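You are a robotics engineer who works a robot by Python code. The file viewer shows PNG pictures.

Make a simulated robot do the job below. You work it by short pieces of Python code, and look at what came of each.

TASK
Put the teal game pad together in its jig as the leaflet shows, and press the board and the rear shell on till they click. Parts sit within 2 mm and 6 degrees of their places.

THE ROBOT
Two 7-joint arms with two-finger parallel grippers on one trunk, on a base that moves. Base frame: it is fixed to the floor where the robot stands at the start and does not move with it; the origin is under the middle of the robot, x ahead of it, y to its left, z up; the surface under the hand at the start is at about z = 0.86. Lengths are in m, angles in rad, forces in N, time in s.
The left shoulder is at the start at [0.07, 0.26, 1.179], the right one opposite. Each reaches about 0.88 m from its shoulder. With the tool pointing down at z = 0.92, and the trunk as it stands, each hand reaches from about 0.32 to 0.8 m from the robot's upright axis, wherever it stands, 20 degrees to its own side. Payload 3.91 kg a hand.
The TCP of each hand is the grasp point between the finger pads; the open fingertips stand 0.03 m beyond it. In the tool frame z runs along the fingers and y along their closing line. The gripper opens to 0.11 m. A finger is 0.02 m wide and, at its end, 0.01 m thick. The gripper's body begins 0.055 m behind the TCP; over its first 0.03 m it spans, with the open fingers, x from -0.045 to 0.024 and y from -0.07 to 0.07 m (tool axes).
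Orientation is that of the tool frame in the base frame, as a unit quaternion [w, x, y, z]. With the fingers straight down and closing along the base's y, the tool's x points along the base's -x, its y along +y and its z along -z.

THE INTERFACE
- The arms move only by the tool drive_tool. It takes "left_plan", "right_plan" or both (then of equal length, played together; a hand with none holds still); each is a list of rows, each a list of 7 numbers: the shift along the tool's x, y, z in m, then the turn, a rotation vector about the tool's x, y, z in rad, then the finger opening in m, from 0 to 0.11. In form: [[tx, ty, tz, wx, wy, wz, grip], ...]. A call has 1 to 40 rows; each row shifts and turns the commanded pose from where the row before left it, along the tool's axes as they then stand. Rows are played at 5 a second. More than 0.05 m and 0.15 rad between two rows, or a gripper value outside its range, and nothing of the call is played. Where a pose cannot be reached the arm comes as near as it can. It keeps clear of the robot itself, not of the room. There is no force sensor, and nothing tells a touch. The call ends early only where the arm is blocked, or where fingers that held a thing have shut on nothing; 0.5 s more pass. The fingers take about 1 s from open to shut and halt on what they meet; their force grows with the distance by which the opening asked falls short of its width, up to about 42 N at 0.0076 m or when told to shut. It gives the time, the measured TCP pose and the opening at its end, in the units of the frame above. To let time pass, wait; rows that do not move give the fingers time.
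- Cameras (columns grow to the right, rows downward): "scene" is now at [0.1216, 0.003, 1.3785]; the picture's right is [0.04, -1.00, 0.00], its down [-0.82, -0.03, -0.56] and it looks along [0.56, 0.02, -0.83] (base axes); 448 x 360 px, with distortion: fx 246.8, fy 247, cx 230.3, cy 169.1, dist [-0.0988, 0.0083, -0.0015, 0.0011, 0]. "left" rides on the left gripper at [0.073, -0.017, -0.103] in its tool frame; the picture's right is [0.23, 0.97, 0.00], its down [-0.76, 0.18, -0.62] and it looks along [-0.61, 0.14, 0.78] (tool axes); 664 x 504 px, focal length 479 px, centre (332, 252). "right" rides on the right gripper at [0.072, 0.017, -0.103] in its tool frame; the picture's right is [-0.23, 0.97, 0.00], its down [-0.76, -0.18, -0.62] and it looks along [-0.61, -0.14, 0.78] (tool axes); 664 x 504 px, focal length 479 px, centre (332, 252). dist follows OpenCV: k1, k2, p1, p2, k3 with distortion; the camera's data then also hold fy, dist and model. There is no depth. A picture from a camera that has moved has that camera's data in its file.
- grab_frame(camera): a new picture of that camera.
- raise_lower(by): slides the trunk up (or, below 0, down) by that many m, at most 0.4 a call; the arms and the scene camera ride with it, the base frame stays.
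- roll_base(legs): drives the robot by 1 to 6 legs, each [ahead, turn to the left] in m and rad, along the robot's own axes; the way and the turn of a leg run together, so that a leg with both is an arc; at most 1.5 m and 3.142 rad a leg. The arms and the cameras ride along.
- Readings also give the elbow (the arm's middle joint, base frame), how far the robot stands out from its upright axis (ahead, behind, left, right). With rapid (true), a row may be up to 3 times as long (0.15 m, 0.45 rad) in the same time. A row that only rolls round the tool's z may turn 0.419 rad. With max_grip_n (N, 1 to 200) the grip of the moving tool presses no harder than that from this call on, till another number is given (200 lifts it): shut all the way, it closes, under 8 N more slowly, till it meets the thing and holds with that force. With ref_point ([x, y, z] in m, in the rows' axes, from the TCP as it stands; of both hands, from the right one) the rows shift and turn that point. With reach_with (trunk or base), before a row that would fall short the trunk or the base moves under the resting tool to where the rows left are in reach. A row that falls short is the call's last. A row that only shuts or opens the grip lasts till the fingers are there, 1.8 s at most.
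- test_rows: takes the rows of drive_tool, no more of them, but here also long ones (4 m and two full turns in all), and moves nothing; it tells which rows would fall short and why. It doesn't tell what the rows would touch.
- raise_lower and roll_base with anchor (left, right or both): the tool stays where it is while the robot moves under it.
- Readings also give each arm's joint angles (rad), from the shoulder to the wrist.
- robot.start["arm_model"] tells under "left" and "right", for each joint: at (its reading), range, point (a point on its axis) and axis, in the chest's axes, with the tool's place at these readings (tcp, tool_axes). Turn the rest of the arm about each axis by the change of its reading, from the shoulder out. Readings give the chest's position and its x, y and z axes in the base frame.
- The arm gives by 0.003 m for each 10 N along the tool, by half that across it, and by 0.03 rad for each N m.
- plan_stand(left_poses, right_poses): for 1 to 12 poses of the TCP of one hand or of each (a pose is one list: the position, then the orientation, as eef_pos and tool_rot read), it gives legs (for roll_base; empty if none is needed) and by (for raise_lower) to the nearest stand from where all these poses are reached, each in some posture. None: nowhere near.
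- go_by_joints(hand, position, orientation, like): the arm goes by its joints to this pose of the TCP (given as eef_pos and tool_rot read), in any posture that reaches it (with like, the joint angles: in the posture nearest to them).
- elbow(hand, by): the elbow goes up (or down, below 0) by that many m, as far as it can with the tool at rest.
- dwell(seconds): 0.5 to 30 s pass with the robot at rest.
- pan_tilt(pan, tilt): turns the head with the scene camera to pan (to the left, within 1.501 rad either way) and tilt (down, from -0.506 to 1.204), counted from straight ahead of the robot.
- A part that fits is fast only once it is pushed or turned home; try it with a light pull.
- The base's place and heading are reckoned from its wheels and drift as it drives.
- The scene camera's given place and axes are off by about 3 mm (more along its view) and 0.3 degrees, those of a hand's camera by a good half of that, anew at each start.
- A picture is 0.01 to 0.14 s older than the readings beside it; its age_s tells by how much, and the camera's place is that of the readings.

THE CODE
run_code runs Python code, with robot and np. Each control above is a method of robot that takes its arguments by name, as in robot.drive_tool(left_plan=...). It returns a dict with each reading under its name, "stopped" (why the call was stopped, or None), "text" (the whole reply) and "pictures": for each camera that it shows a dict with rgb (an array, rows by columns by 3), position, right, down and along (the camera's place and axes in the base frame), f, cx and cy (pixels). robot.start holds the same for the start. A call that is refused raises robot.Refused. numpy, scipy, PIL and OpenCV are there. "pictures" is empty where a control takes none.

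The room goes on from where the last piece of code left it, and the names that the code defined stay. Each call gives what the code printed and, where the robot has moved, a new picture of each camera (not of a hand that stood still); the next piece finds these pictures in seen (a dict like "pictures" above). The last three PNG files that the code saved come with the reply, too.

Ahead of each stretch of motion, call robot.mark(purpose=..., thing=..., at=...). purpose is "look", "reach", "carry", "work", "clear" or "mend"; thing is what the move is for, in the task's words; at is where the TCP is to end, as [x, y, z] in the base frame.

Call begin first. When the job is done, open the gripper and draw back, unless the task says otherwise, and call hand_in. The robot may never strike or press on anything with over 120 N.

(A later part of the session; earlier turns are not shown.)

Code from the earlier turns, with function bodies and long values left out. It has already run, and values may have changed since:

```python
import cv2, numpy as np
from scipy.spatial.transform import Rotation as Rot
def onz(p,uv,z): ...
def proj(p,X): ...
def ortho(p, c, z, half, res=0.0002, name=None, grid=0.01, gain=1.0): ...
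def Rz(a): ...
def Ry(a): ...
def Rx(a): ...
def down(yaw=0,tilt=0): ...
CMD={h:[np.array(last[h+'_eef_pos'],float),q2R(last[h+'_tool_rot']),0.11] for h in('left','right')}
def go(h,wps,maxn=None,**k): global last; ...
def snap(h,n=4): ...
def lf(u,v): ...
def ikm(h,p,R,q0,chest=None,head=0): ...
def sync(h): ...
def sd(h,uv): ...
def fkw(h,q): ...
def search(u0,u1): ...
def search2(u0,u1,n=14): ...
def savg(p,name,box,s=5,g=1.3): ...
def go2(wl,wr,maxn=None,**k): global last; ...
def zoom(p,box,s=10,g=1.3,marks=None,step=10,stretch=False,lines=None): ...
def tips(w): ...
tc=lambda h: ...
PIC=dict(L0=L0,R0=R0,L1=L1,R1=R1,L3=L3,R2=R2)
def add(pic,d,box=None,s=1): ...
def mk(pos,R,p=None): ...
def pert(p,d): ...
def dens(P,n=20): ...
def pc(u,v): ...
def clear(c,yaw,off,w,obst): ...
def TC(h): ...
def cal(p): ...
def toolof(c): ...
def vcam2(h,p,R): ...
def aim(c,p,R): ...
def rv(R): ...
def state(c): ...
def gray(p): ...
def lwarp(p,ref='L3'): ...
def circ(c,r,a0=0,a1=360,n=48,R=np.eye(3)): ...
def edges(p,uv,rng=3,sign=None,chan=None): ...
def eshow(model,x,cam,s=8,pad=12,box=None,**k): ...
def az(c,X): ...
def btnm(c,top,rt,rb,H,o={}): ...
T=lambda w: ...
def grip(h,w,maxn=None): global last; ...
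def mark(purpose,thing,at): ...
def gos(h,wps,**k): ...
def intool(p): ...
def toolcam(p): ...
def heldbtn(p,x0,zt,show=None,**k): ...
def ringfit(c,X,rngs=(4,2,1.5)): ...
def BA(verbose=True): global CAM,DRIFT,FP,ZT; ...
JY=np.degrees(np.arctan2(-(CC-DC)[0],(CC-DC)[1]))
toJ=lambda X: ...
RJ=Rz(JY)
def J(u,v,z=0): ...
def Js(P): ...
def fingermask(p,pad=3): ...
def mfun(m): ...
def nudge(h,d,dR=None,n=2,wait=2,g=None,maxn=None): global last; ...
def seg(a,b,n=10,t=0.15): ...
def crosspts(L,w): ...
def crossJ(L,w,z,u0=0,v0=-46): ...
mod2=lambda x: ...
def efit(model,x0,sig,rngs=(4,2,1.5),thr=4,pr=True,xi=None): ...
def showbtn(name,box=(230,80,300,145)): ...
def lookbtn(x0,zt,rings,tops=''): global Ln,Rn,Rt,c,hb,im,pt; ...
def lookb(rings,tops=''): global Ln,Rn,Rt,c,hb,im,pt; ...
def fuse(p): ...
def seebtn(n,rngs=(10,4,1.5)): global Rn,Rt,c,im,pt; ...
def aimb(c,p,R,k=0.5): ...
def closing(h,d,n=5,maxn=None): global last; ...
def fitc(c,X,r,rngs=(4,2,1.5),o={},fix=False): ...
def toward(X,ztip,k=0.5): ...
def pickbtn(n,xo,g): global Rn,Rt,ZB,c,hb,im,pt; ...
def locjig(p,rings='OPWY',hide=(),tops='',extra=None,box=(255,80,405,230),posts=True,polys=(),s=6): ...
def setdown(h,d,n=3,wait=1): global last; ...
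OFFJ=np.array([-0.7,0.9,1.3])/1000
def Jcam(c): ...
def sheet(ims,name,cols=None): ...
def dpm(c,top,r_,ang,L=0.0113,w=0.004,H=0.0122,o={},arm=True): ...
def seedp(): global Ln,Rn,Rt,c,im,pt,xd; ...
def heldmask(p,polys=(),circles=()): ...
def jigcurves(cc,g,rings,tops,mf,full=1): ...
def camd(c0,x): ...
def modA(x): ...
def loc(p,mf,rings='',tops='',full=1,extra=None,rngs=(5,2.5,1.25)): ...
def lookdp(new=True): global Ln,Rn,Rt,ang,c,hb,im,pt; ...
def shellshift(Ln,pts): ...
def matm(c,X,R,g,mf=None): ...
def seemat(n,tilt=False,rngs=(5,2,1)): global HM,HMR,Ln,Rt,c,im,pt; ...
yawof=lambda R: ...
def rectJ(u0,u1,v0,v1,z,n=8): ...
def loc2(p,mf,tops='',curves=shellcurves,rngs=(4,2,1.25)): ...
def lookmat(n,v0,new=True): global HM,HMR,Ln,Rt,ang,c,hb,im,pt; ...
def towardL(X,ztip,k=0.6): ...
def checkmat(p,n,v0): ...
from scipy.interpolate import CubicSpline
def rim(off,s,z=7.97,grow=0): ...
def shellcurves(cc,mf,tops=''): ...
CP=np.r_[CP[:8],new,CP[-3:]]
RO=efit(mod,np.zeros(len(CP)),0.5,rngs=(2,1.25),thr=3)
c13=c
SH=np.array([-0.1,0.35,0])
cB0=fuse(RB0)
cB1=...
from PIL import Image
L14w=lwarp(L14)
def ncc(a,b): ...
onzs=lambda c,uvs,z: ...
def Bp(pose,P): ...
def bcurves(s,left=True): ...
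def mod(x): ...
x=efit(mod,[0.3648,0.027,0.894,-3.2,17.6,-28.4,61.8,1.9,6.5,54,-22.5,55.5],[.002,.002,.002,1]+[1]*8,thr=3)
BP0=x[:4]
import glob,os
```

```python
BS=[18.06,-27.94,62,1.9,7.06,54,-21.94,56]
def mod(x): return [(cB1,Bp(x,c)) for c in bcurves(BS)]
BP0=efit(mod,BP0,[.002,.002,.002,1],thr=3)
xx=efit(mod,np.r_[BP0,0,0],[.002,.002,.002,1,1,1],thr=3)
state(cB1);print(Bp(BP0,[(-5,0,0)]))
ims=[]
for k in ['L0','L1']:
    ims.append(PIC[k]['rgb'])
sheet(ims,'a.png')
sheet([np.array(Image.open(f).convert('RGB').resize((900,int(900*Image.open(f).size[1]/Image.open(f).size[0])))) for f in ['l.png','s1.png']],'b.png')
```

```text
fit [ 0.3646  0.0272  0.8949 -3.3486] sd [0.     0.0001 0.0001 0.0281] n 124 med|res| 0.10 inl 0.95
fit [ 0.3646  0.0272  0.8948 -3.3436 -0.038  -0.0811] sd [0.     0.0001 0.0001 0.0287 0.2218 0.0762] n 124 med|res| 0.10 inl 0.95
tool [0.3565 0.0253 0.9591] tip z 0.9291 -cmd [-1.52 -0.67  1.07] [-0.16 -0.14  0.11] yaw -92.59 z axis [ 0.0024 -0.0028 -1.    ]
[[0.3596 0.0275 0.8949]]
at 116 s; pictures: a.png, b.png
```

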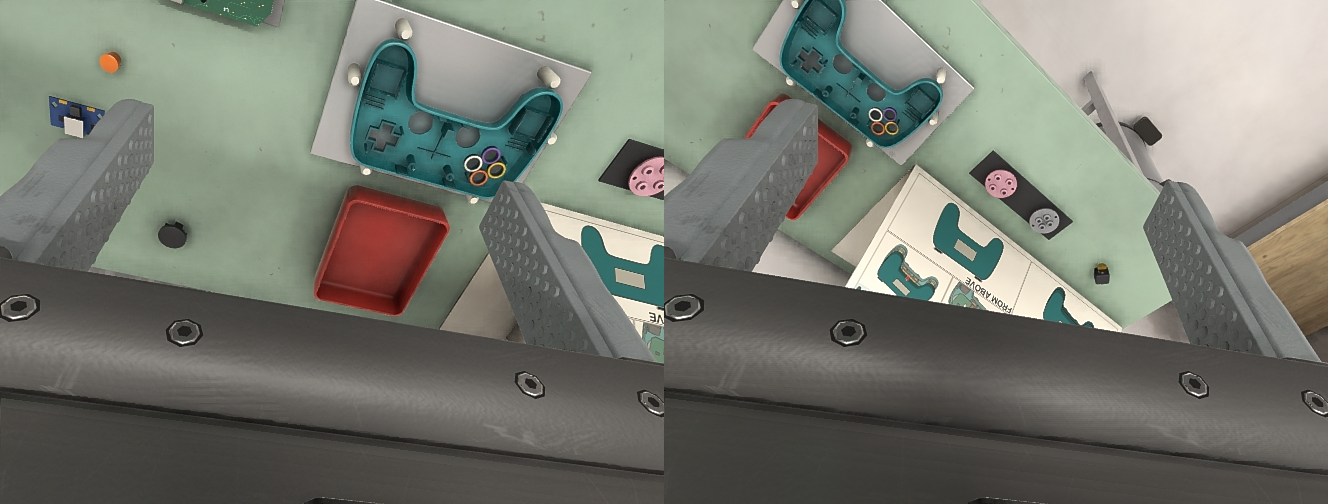

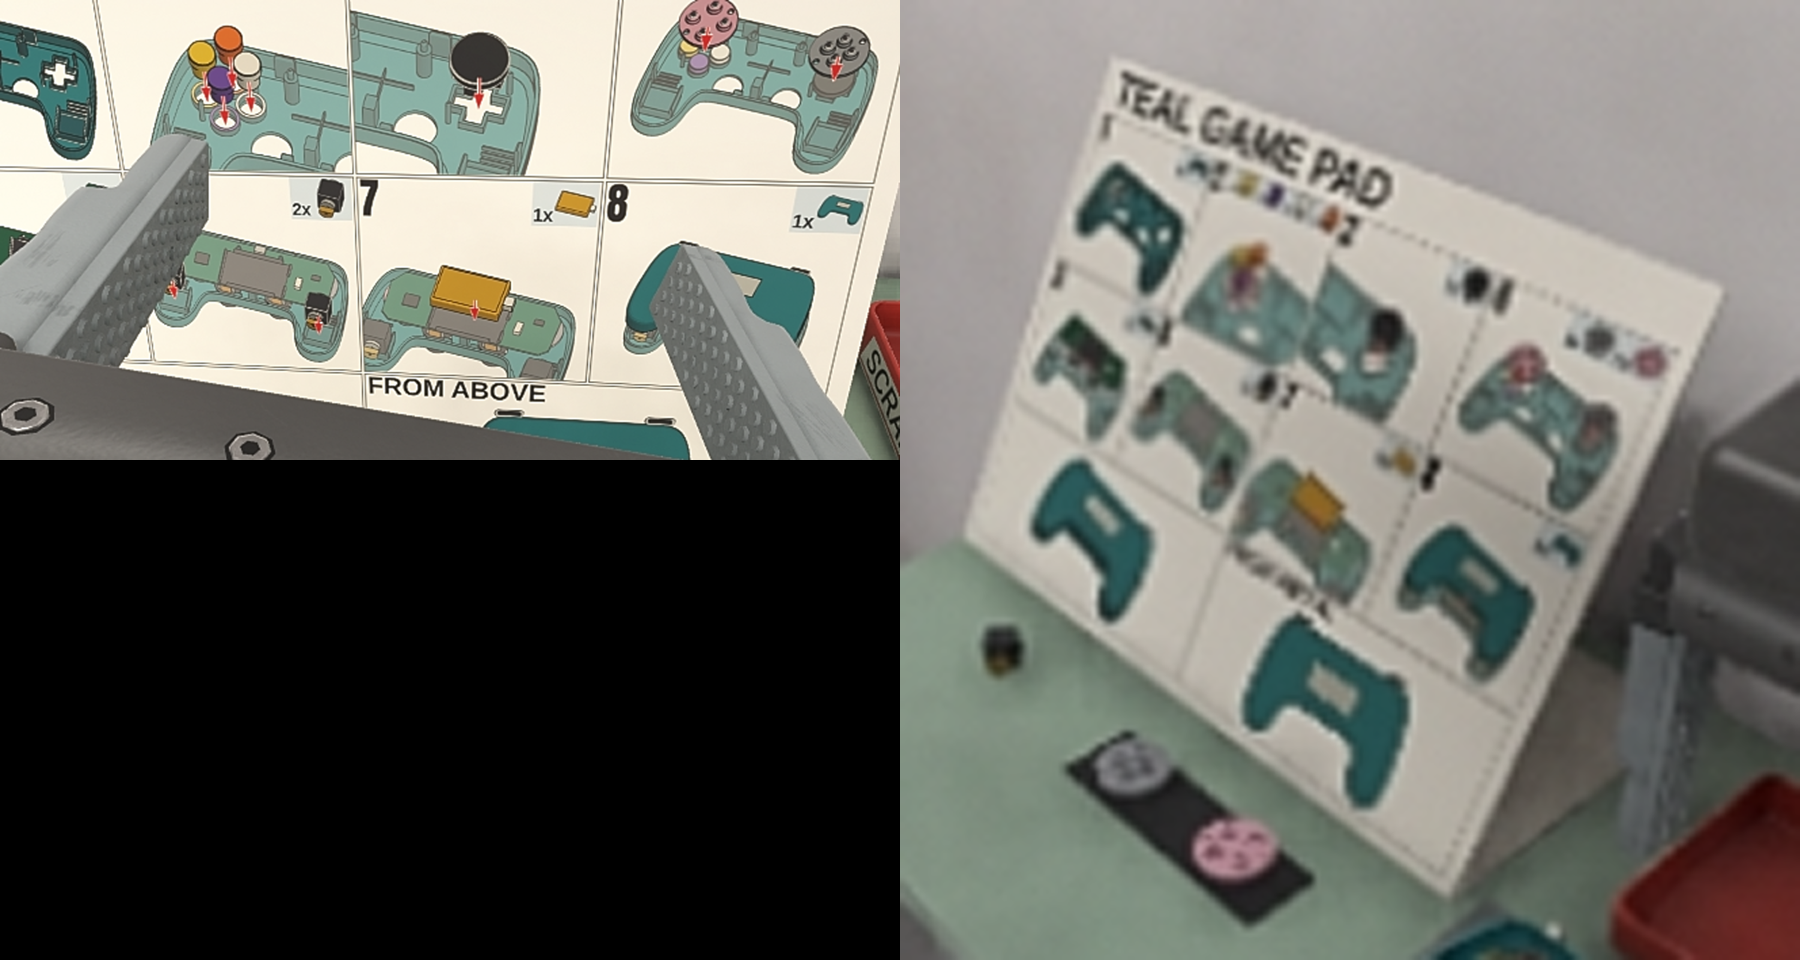

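```python
mark('reach','board',[0.3596,0.0275,0.9233])
go('right',[((0.3606,0.0275,0.922),down(-93.4),0.056,0.012)])
RB2=snap('right');cB2=fuse(RB2);state(cB2)
def bfit(c,x0,sig=[.002,.002,.002,1],mf=None,rngs=(4,2,1.5),C=None):
    mf=mf or heldmask(c)
    def mod(x): return [(c,Bp(x,cc),{'mask':mf}) for cc in (C or bcurves(BS))]
    x=efit(mod,x0,sig,thr=3,rngs=rngs);return x,(lambda box,s:eshow(mod,x,c,box=box,s=s,g=1.6))
x,sh=bfit(cB2,BP0,mf=heldmask(RB2))
pt,Rt=toolof(cB2);tip=pt+Rt@[0,0,FP[2]]
print('tip in board frame',((tip-x[:3])@Rz(x[3])*1000).round(2))
sheet([sh((130,0,520,340),4)],'a.png')
```

```text
right t 117.0 pos [0.3593 0.027  0.9211] err mm [-1.3 -0.5 -0.9] rot err deg [-0.07  0.25  0.32] w 0.0546 q [1.491, 0.272, -2.075, 2.262, -1.194, -0.387, -0.668] chest z 1.3192 stopped None
tool [0.3591 0.0264 0.9219] tip z 0.8919 -cmd [-1.47 -1.07 -0.14] [-0.03  0.37  0.34] yaw -93.05 z axis [-0.0064 -0.0005 -1.    ]
fit [ 0.3643  0.0262  0.894  -3.3438] sd [0.     0.0001 0.0001 0.0266] n 107 med|res| 0.12 inl 0.93
tip in board frame [-5.37 -0.06 -2.38]
at 117 s; pictures: scene, right, a.png
```

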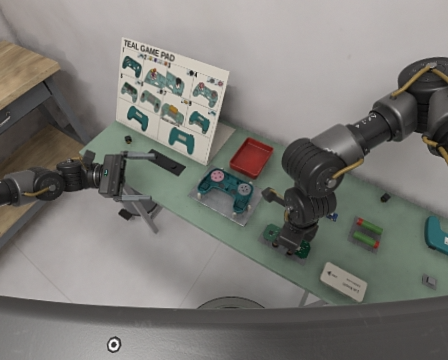

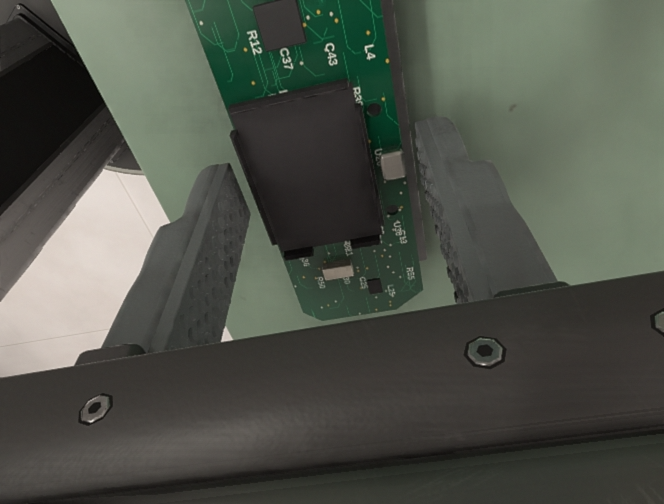

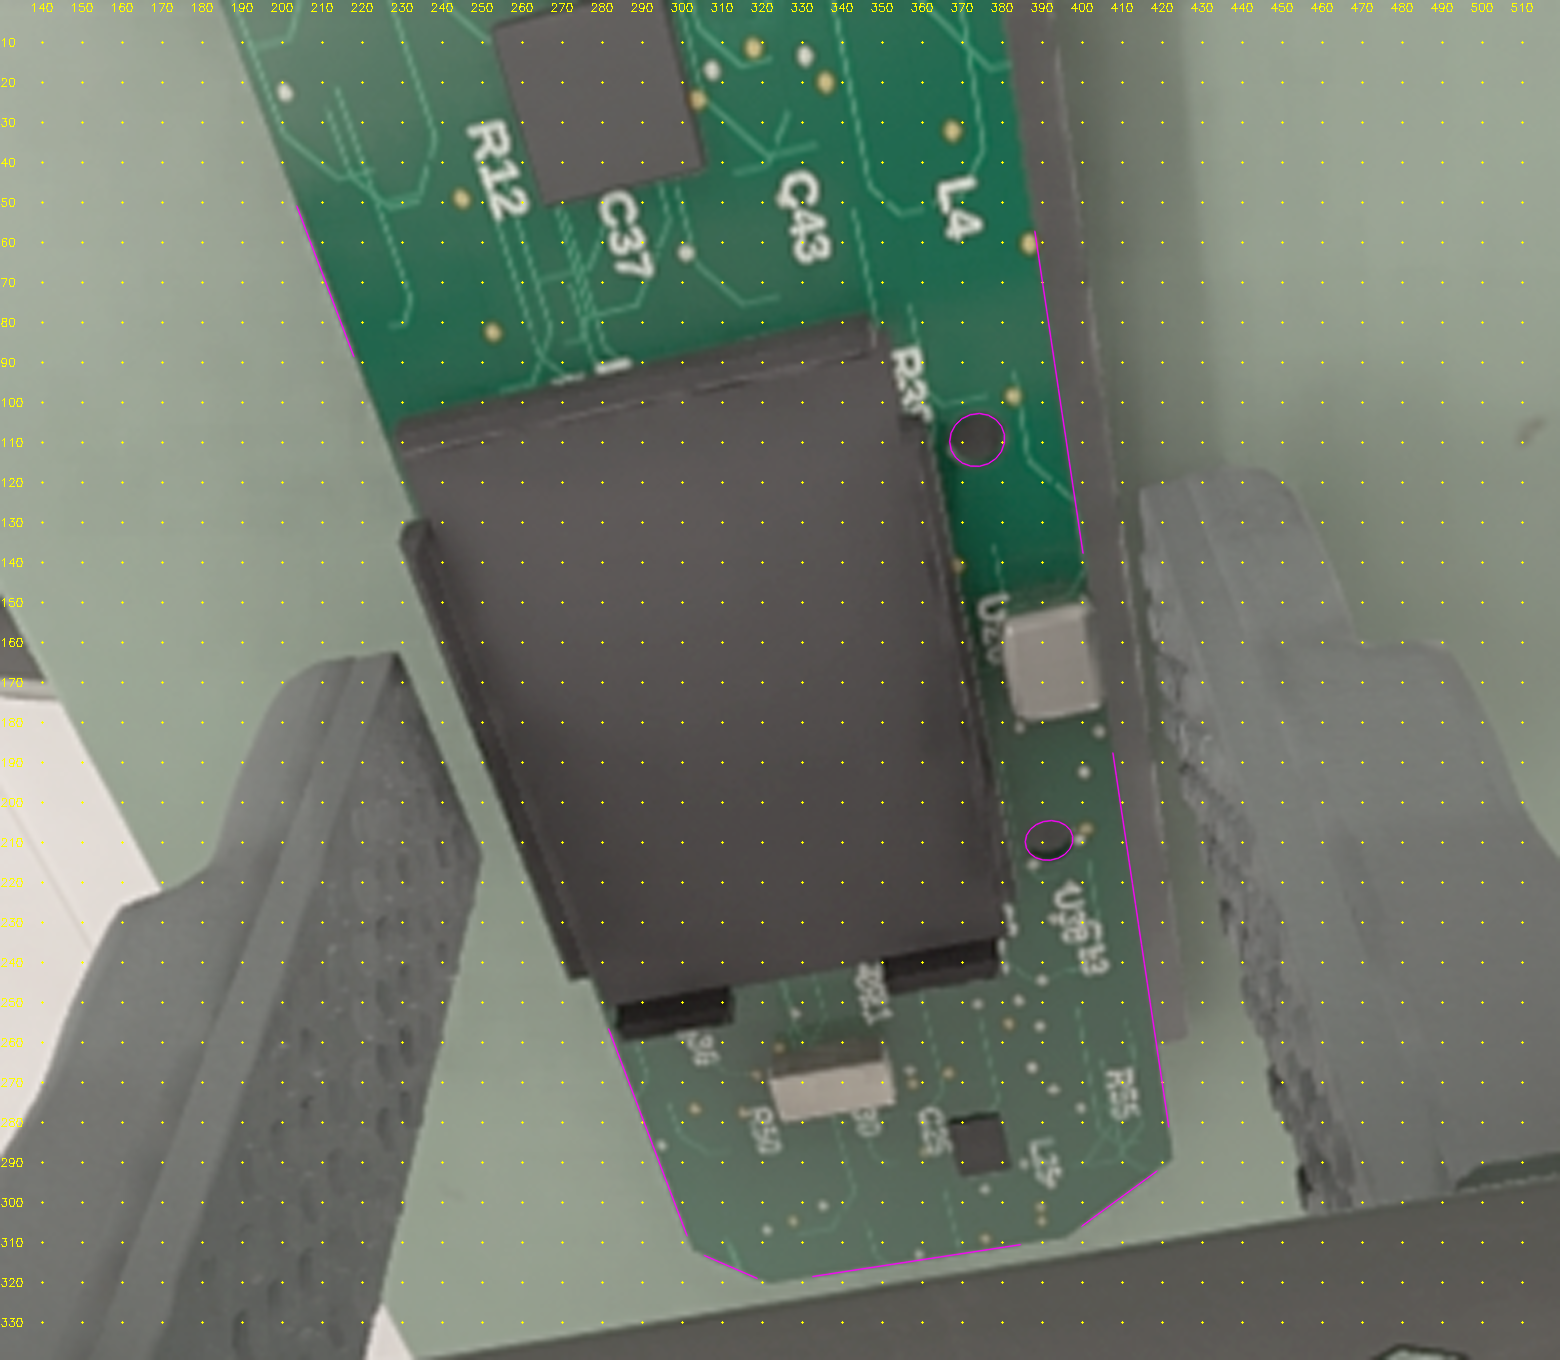

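```python
closing('right',(0.0002,0,0.0002),n=5,maxn=35)
RB3=snap('right');cB3=fuse(RB3);state(cB3)
x,sh=bfit(cB3,x,mf=heldmask(RB3))
x6,sh=bfit(cB3,np.r_[x,0,0],[.002,.002,.002,1,1,1],mf=heldmask(RB3))
pt,Rt=toolof(cB3);tip=pt+Rt@[0,0,FP[2]]
print('tip in board frame',((tip-x[:3])@Rz(x[3])*1000).round(2))
sheet([sh((130,0,520,340),4)],'a.png')
```

```text
right t 118.5 pos [0.3595 0.0275 0.921 ] err mm [-1.3  0.  -1.2] rot err deg [-0.07  0.25  0.48] w 0.0458 q [1.491, 0.272, -2.075, 2.26, -1.194, -0.386, -0.67] chest z 1.3191 stopped None
tool [0.3593 0.0269 0.9218] tip z 0.8918 -cmd [-1.46 -0.58 -0.44] [-0.03  0.36  0.35] yaw -93.05 z axis [-0.0063 -0.0006 -1.    ]
fit [ 0.3644  0.0274  0.894  -3.0055] sd [0.     0.0001 0.0001 0.0324] n 92 med|res| 0.14 inl 0.95
fit [ 0.3644  0.0274  0.8938 -2.9856  0.0054 -0.1701] sd [0.     0.0001 0.0001 0.0298 0.1716 0.062 ] n 90 med|res| 0.09 inl 0.97
tip in board frame [-5.25 -0.8  -2.43]
at 119 s; pictures: scene, right, a.png
```

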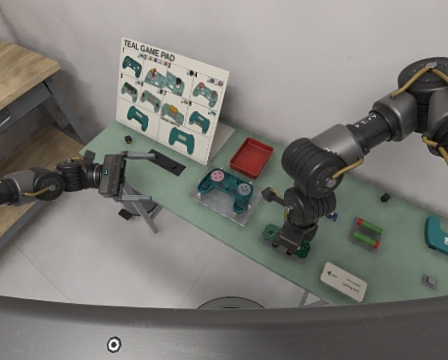

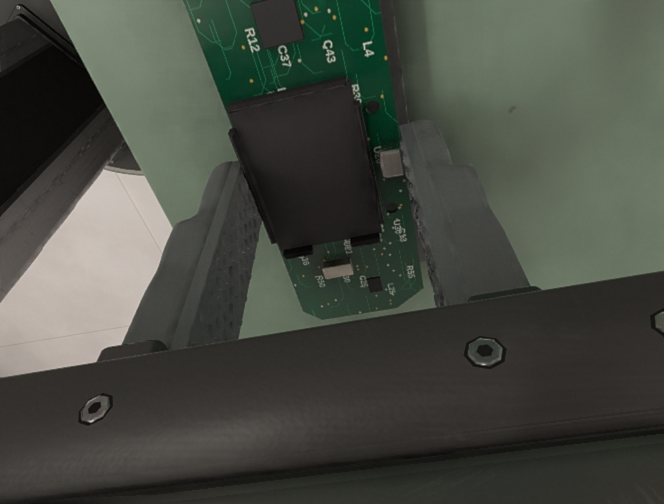

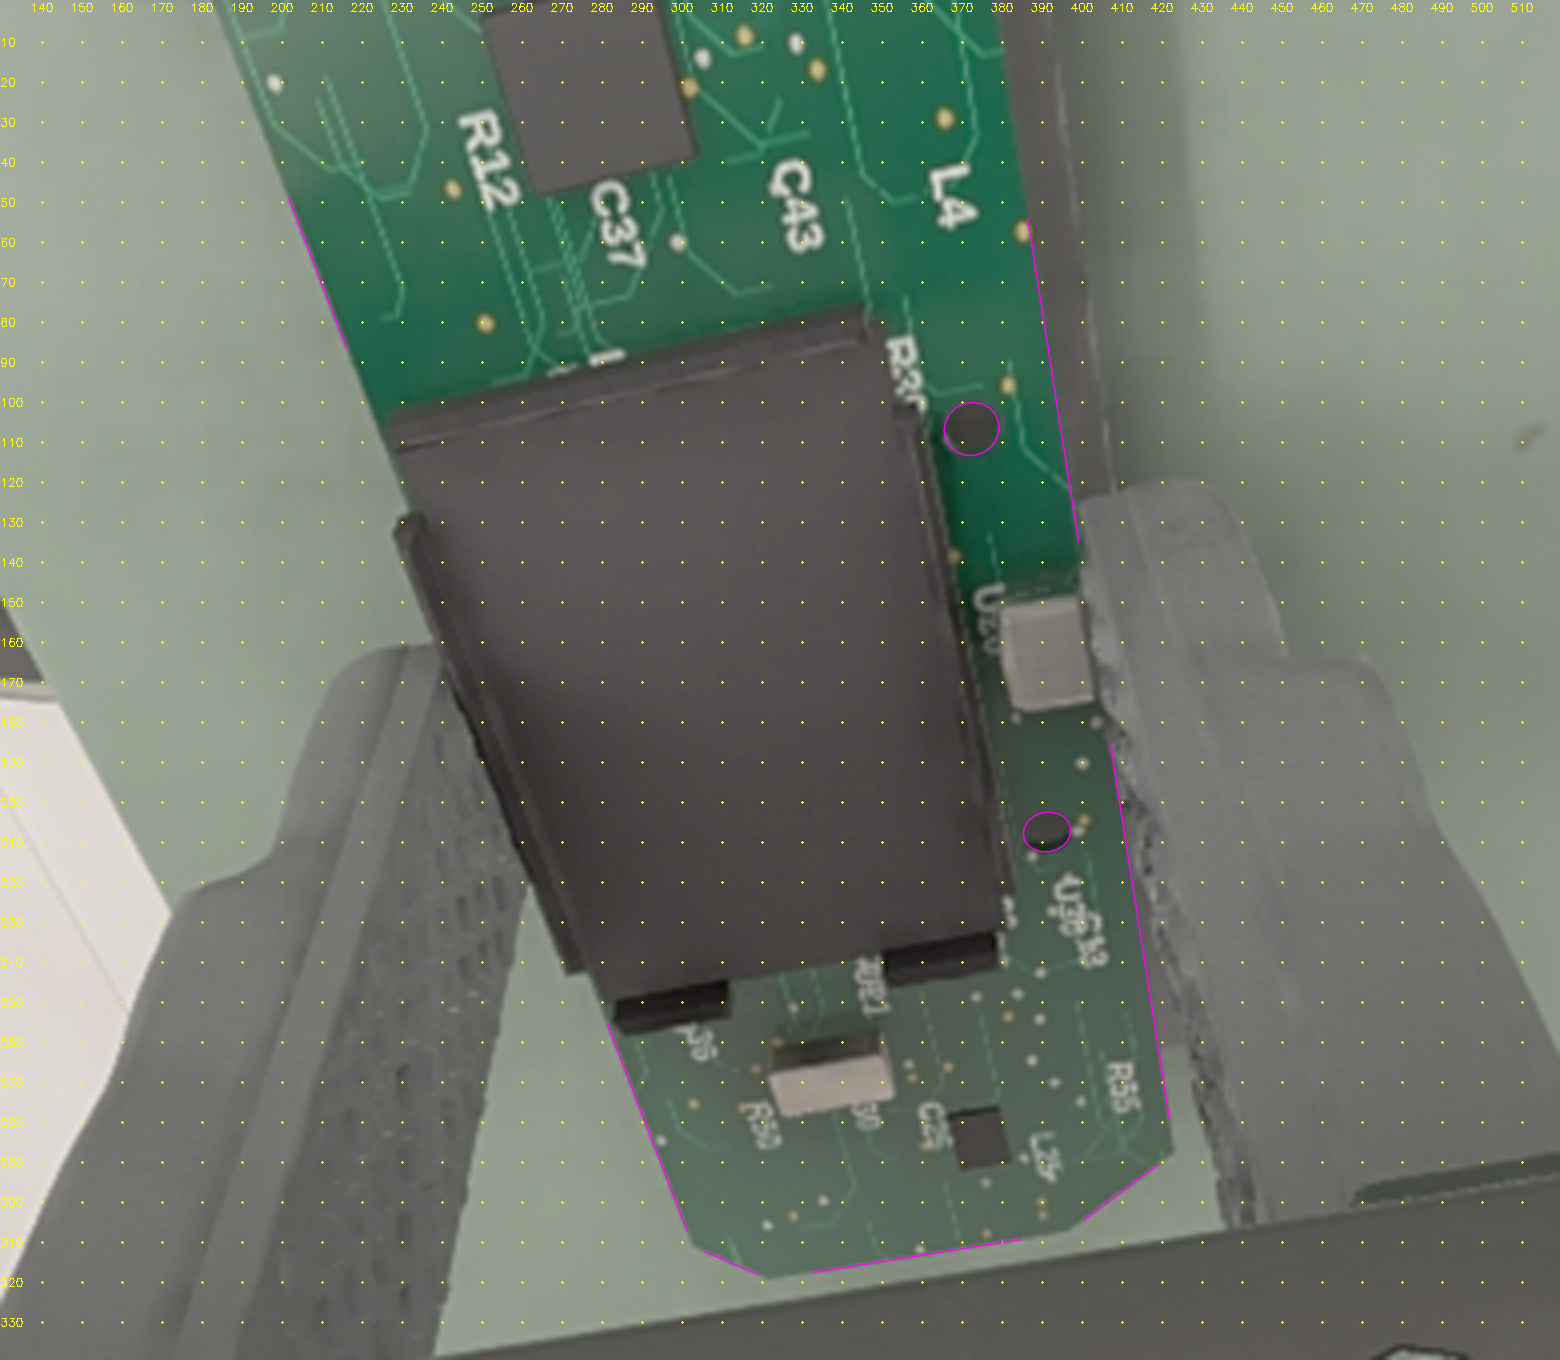

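```python
BP1=x6.copy()
L15=lwarp(snap('left'))
L=[]
for v in(21,-21):
    for z in(-22,-26):
        L.append(proj(L15,Bp(BP1,circ((-19.55,v,z),8.5))))
OUT=np.array([(18.06,54,0),(18.06,-54,0),(7.06,-62,0),(-21.94,-62,0),(-27.94,-56,0),(-27.94,56,0),(-21.94,62,0),(7.06,62,0),(18.06,54,0)])
L.append(proj(L15,Bp(BP1,OUT)))
tp=pt+T(0.0458)@Rt.T
sheet([zoom(L15,(430,0,560,100),s=10,g=1.5,lines=L,marks=proj(L15,tp))],'a.png')
print(SH,OFFJ)
sheet([ortho(Jcam(c13),(-0.025,-0.02),0.008,(0.06,0.075),0.0001,gain=1.6)],'b.png')
```

```text
warp 117 355 [2.2989 0.6533]
[-0.1   0.35  0.  ] [-0.0007  0.0009  0.0013]
at 119 s; pictures: a.png, b.png
```

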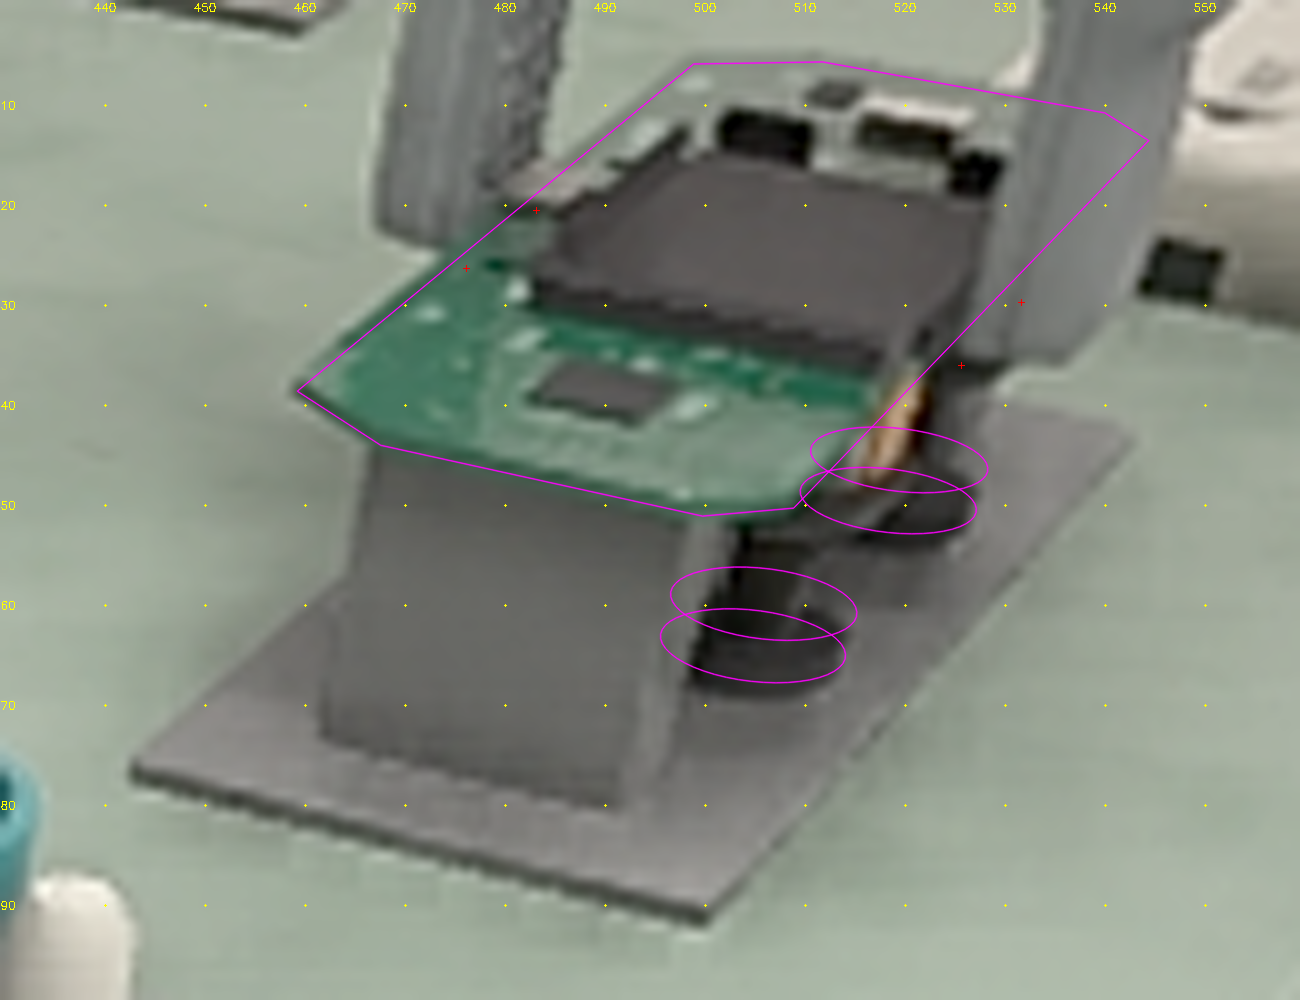

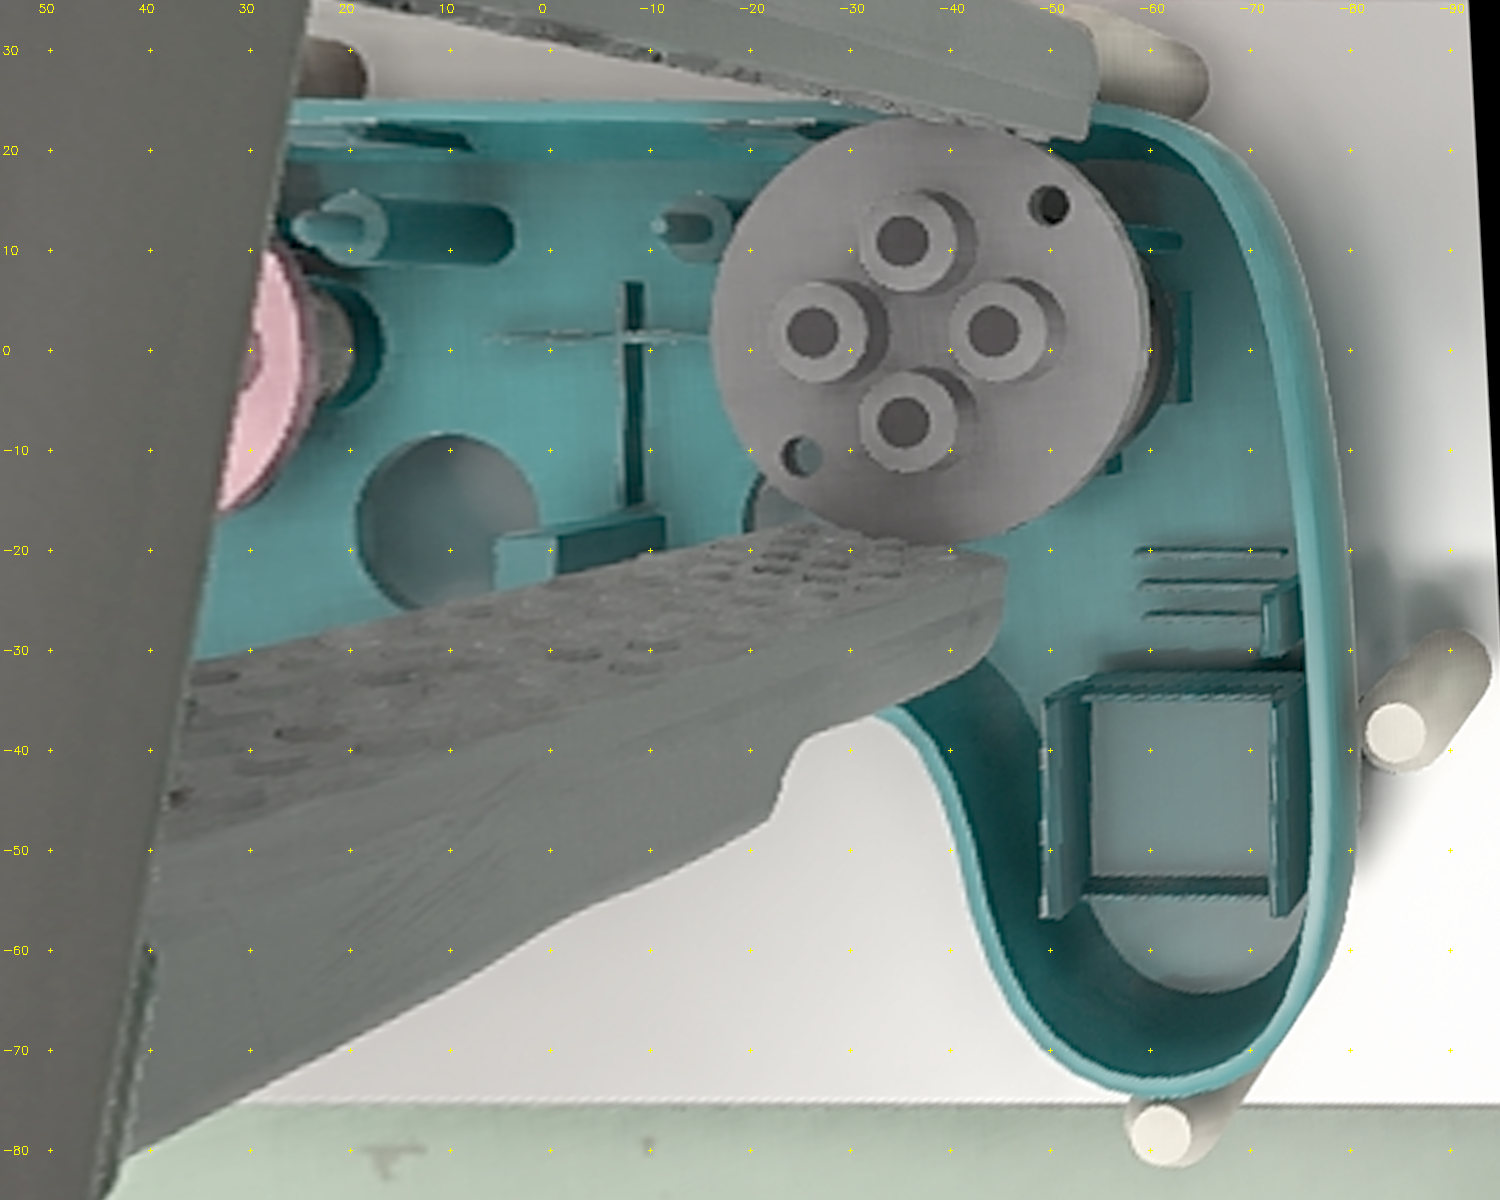

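```python
def Rof(x): return Rz(x[3])@(Ry(x[4])@Rx(x[5]) if len(x)>4 else np.eye(3))
def target(c,x,P,Rgoal):
    """tool pose that puts the held part (pose x, seen with camera c) at P,Rgoal"""
    pt,Rt=toolof(c);Rb=Rof(x);return P+Rgoal@Rb.T@(pt-x[:3]),Rgoal@Rb.T@Rt
pg,Rg=target(cB3,BP1,J(0,0,41.5),RJ);print(pg,yawof(Rg),Rg[:,2])
pg=pg-OFFJ
mark('carry','board',[float(v) for v in target(cB3,BP1,J(0,0,12.6),RJ)[0]])
p=CMD['right'][0]
gos('right',[((p[0],p[1],0.972),None,None,0.018),((pg[0],pg[1],0.970),Rg,None,0.035),(pg,Rg,None,0.01)],blend=0.012)
RB4=snap('right');cB4=fuse(RB4);state(cB4)
pt3,Rt3=toolof(cB3)
def carried(c0,x,c1):
    p0,R0=toolof(c0);p1,R1=toolof(c1);M=R1@R0.T;e=Rot.from_matrix(M@Rof(x)).as_euler('ZYX',degrees=True);return np.r_[p1+M@(x[:3]-p0),e]
x=carried(cB3,BP1,cB4);print(x)
x6,sh=bfit(cB4,x,[.002,.002,.002,1,1,1],mf=heldmask(RB4))
sheet([sh((0,0,664,380),3)],'a.png')
```

```text
[0.4461 0.236  0.9558] 86.70868711257724 [-0.006   0.0024 -1.    ]
every row is in reach
right t 121.2 pos [0.4457 0.2347 0.9556] err mm [-1.1 -0.4  1.1] rot err deg [-0.21 -0.1   0.37] w 0.0458 q [1.585, -0.059, -1.981, 1.428, -1.162, 0.075, -1.105] chest z 1.3181 stopped None
tool [0.4451 0.2348 0.9563] tip z 0.9263 -cmd [-1.62 -0.32  1.8 ] [-0.24  0.05  0.16] yaw -93.13 z axis [-0.0069 -0.0018 -1.    ]
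[ 0.4502  0.2352  0.9283 -3.0729  0.0346 -0.2405]
fit [ 0.4503  0.2353  0.9285 -3.1266  0.1293 -0.1039] sd [0.     0.0001 0.0001 0.0382 0.1795 0.0611] n 89 med|res| 0.13 inl 0.89
at 121 s; pictures: scene, right, a.png
```

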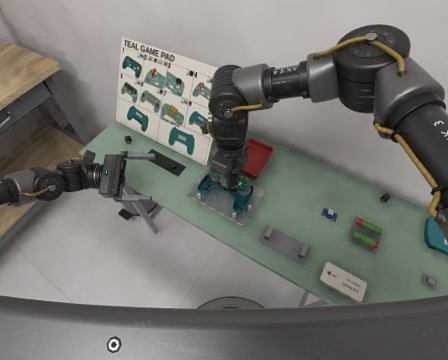

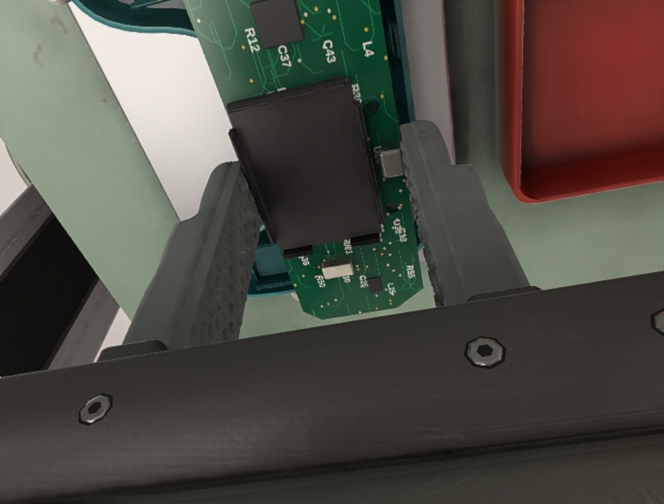

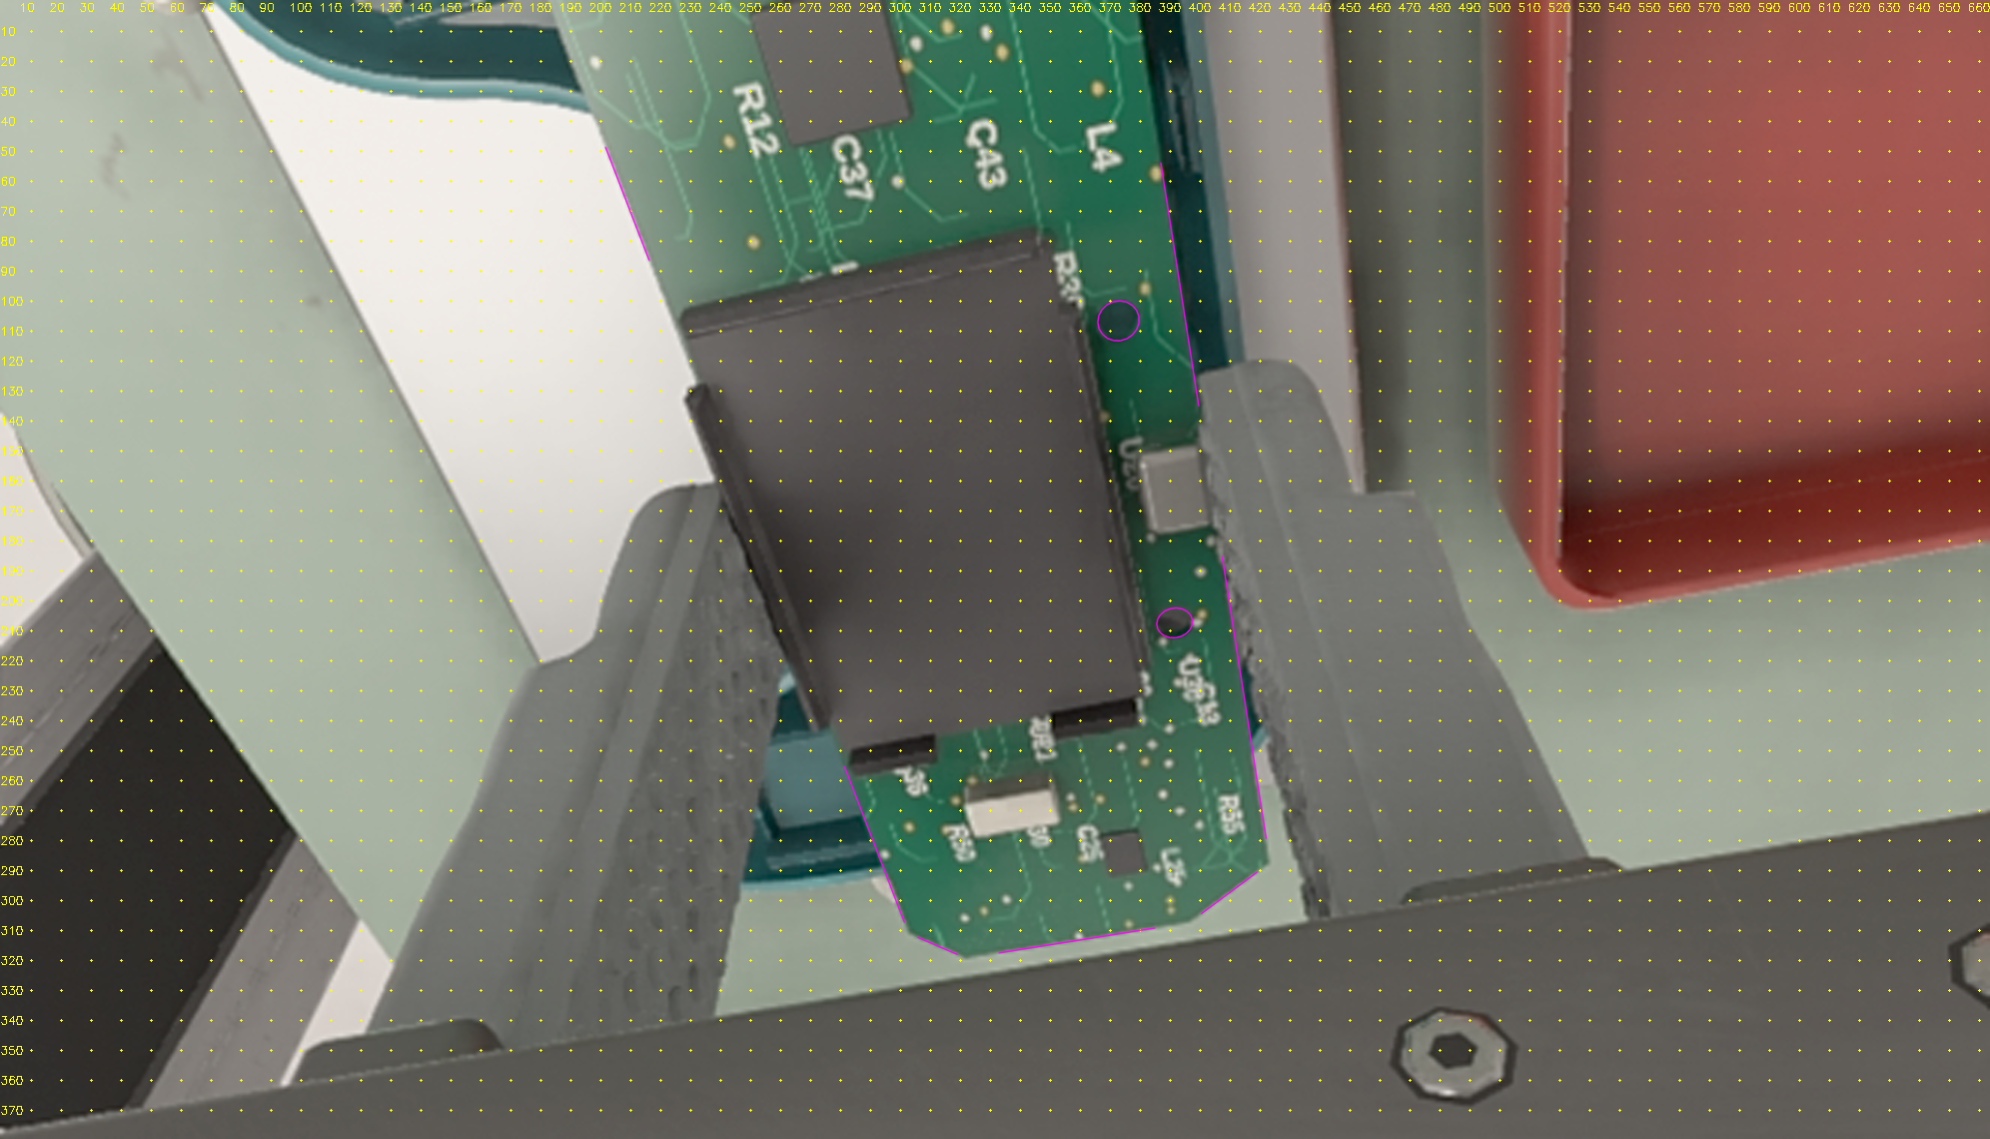

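```python
BPOLY=proj(cB4,Bp(x6,np.array([(19,55,0),(19,-55,0),(7.5,-63.5,0),(-22.5,-63.5,0),(-29.5,-57,0),(-29.5,57,0),(-22.5,63,0),(7.5,63,0)])))
BP4=x6.copy()
def binfo(p,pr=True):
    c=loc2(p,heldmask(p,[BPOLY]));xb,sh=bfit(c,carried(cB4,BP4,c),[.0005,.0005,.001,.5,.5,.5],mf=heldmask(p))
    print('holes in J',np.array([toJ(q) for q in Bp(xb,[(12.06,17,0),(12.06,-17,0)])]).round(2).tolist())
    print('sticks in J',np.array([toJ(q) for q in Bp(xb,[(-19.55,21,-28),(-19.55,-21,-28)])]).round(2).tolist())
    print('origin',toJ(xb[:3]).round(2),'yaw-JY %.2f'%(xb[3]-JY),'tilt',xb[4:].round(2))
    return c,xb
c4,xb=binfo(RB4)
L16=lwarp(snap('left'))
def bdraw(Lc,xb):
    return [proj(Lc,Bp(xb,OUT))]+[proj(Lc,Bp(xb,circ((-19.55,v,-28),8))) for v in(21,-21)]+[proj(Lc,rim(RO,s)) for s in(1,-1)]
sheet([c4['show']((50,0,480,330),4)],'a.png')
sheet([zoom(L16,(215,20,455,190),s=7,g=1.5,lines=bdraw(L16,xb))],'b.png')
```

```text
Traceback (most recent call last):
  File "code102", line 4, in binfo
    c=loc2(p,heldmask(p,[BPOLY]));xb,sh=bfit(c,carried(cB4,BP4,c),[.0005,.0005,.001,.5,.5,.5],mf=heldmask(p))
  File "code78", line 15, in loc2
    c0=fuse(p);ctr=toolof(c0)[0]+[0,0,-0.04];pegs=jigcurves(c0,G,'','',mf,2)[:6];cur=curves(c0,mf,tops)
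                                                                                     ~~~~~~^^^^^^^^^^^^
  File "code85", line 13, in shellcurves
    cur+=[(rim(RO,s),dict(mask=mf,chan=LUM,sign=-s)) for s in(1,-1)]
           ~~~^^^^^^
  File "code85", line 6, in rim
    def rim(off,s,z=7.97,grow=0): P=BS@(CP+NR*(np.array(off)+grow)[:,None]);return Js(np.c_[P[:,0],s*P[:,1],np.full(len(P),z)])
                                    ~~^^~~~~~~~~~~~~~~~~~~~~~~~~~~~~~~~~~~~
ValueError: matmul: Input operand 1 has a mismatch in its core dimension 0, with gufunc signature (n?,k),(k,m?)->(n?,m?) (size 26 is different from 8)
at 121 s; pictures: none, as the robot has not moved
```

```python
BSH=list(BS)
_ss=np.r_[0,np.cumsum(np.linalg.norm(np.diff(CP,axis=0),axis=1))]
BS=CubicSpline(_ss,np.eye(len(_ss)))(np.linspace(0,_ss[-1],90))
def bfit(c,x0,sig=[.002,.002,.002,1],mf=None,rngs=(3,2,1.25),C=None):
    mf=mf or heldmask(c)
    def mod(x): return [(c,Bp(x,cc),{'mask':mf}) for cc in (C or bcurves(BSH))]
    x=efit(mod,x0,sig,thr=3,rngs=rngs);return x,(lambda box,s:eshow(mod,x,c,box=box,s=s,g=1.6))
cb4,xb=binfo(RB4)
L16=lwarp(snap('left'))
def bdraw(Lc,xb):
    return [proj(Lc,Bp(xb,OUT))]+[proj(Lc,Bp(xb,circ((-19.55,v,-28),8))) for v in(21,-21)]+[proj(Lc,rim(RO,s)) for s in(1,-1)]
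sheet([cb4['show']((50,0,480,330),4)],'a.png')
sheet([zoom(L16,(215,20,455,190),s=7,g=1.5,lines=bdraw(L16,xb))],'b.png')
```

```text
fit [ 0.0002  0.0002  0.0003  0.001   0.0001  0.006  -0.1     0.35    0.    ] sd [0.0001 0.0001 0.0002 0.0009 0.001  0.0016 0.3    0.3    0.2   ] n 35 med|res| 0.10 inl 1.00
tool [0.4453 0.235  0.9566] tip z 0.9266 -cmd [-1.42 -0.11  2.1 ] [-0.18  0.05  0.5 ] yaw -92.79 z axis [-0.0069 -0.0008 -1.    ]
fit [ 0.4505  0.2356  0.9288 -2.7852  0.1403 -0.0447] sd [0.     0.0001 0.0001 0.0386 0.1721 0.0608] n 88 med|res| 0.13 inl 0.89
holes in J [[11.32, 16.12, 42.41], [11.58, -17.87, 42.44]]
sticks in J [[-20.39, 19.86, 14.48], [-20.06, -22.14, 14.52]]
origin [-0.61 -0.97 42.45] yaw-JY 0.45 tilt [ 0.14 -0.04]
warp 84 355 [2.1678 0.7674]
at 121 s; pictures: a.png, b.png
```

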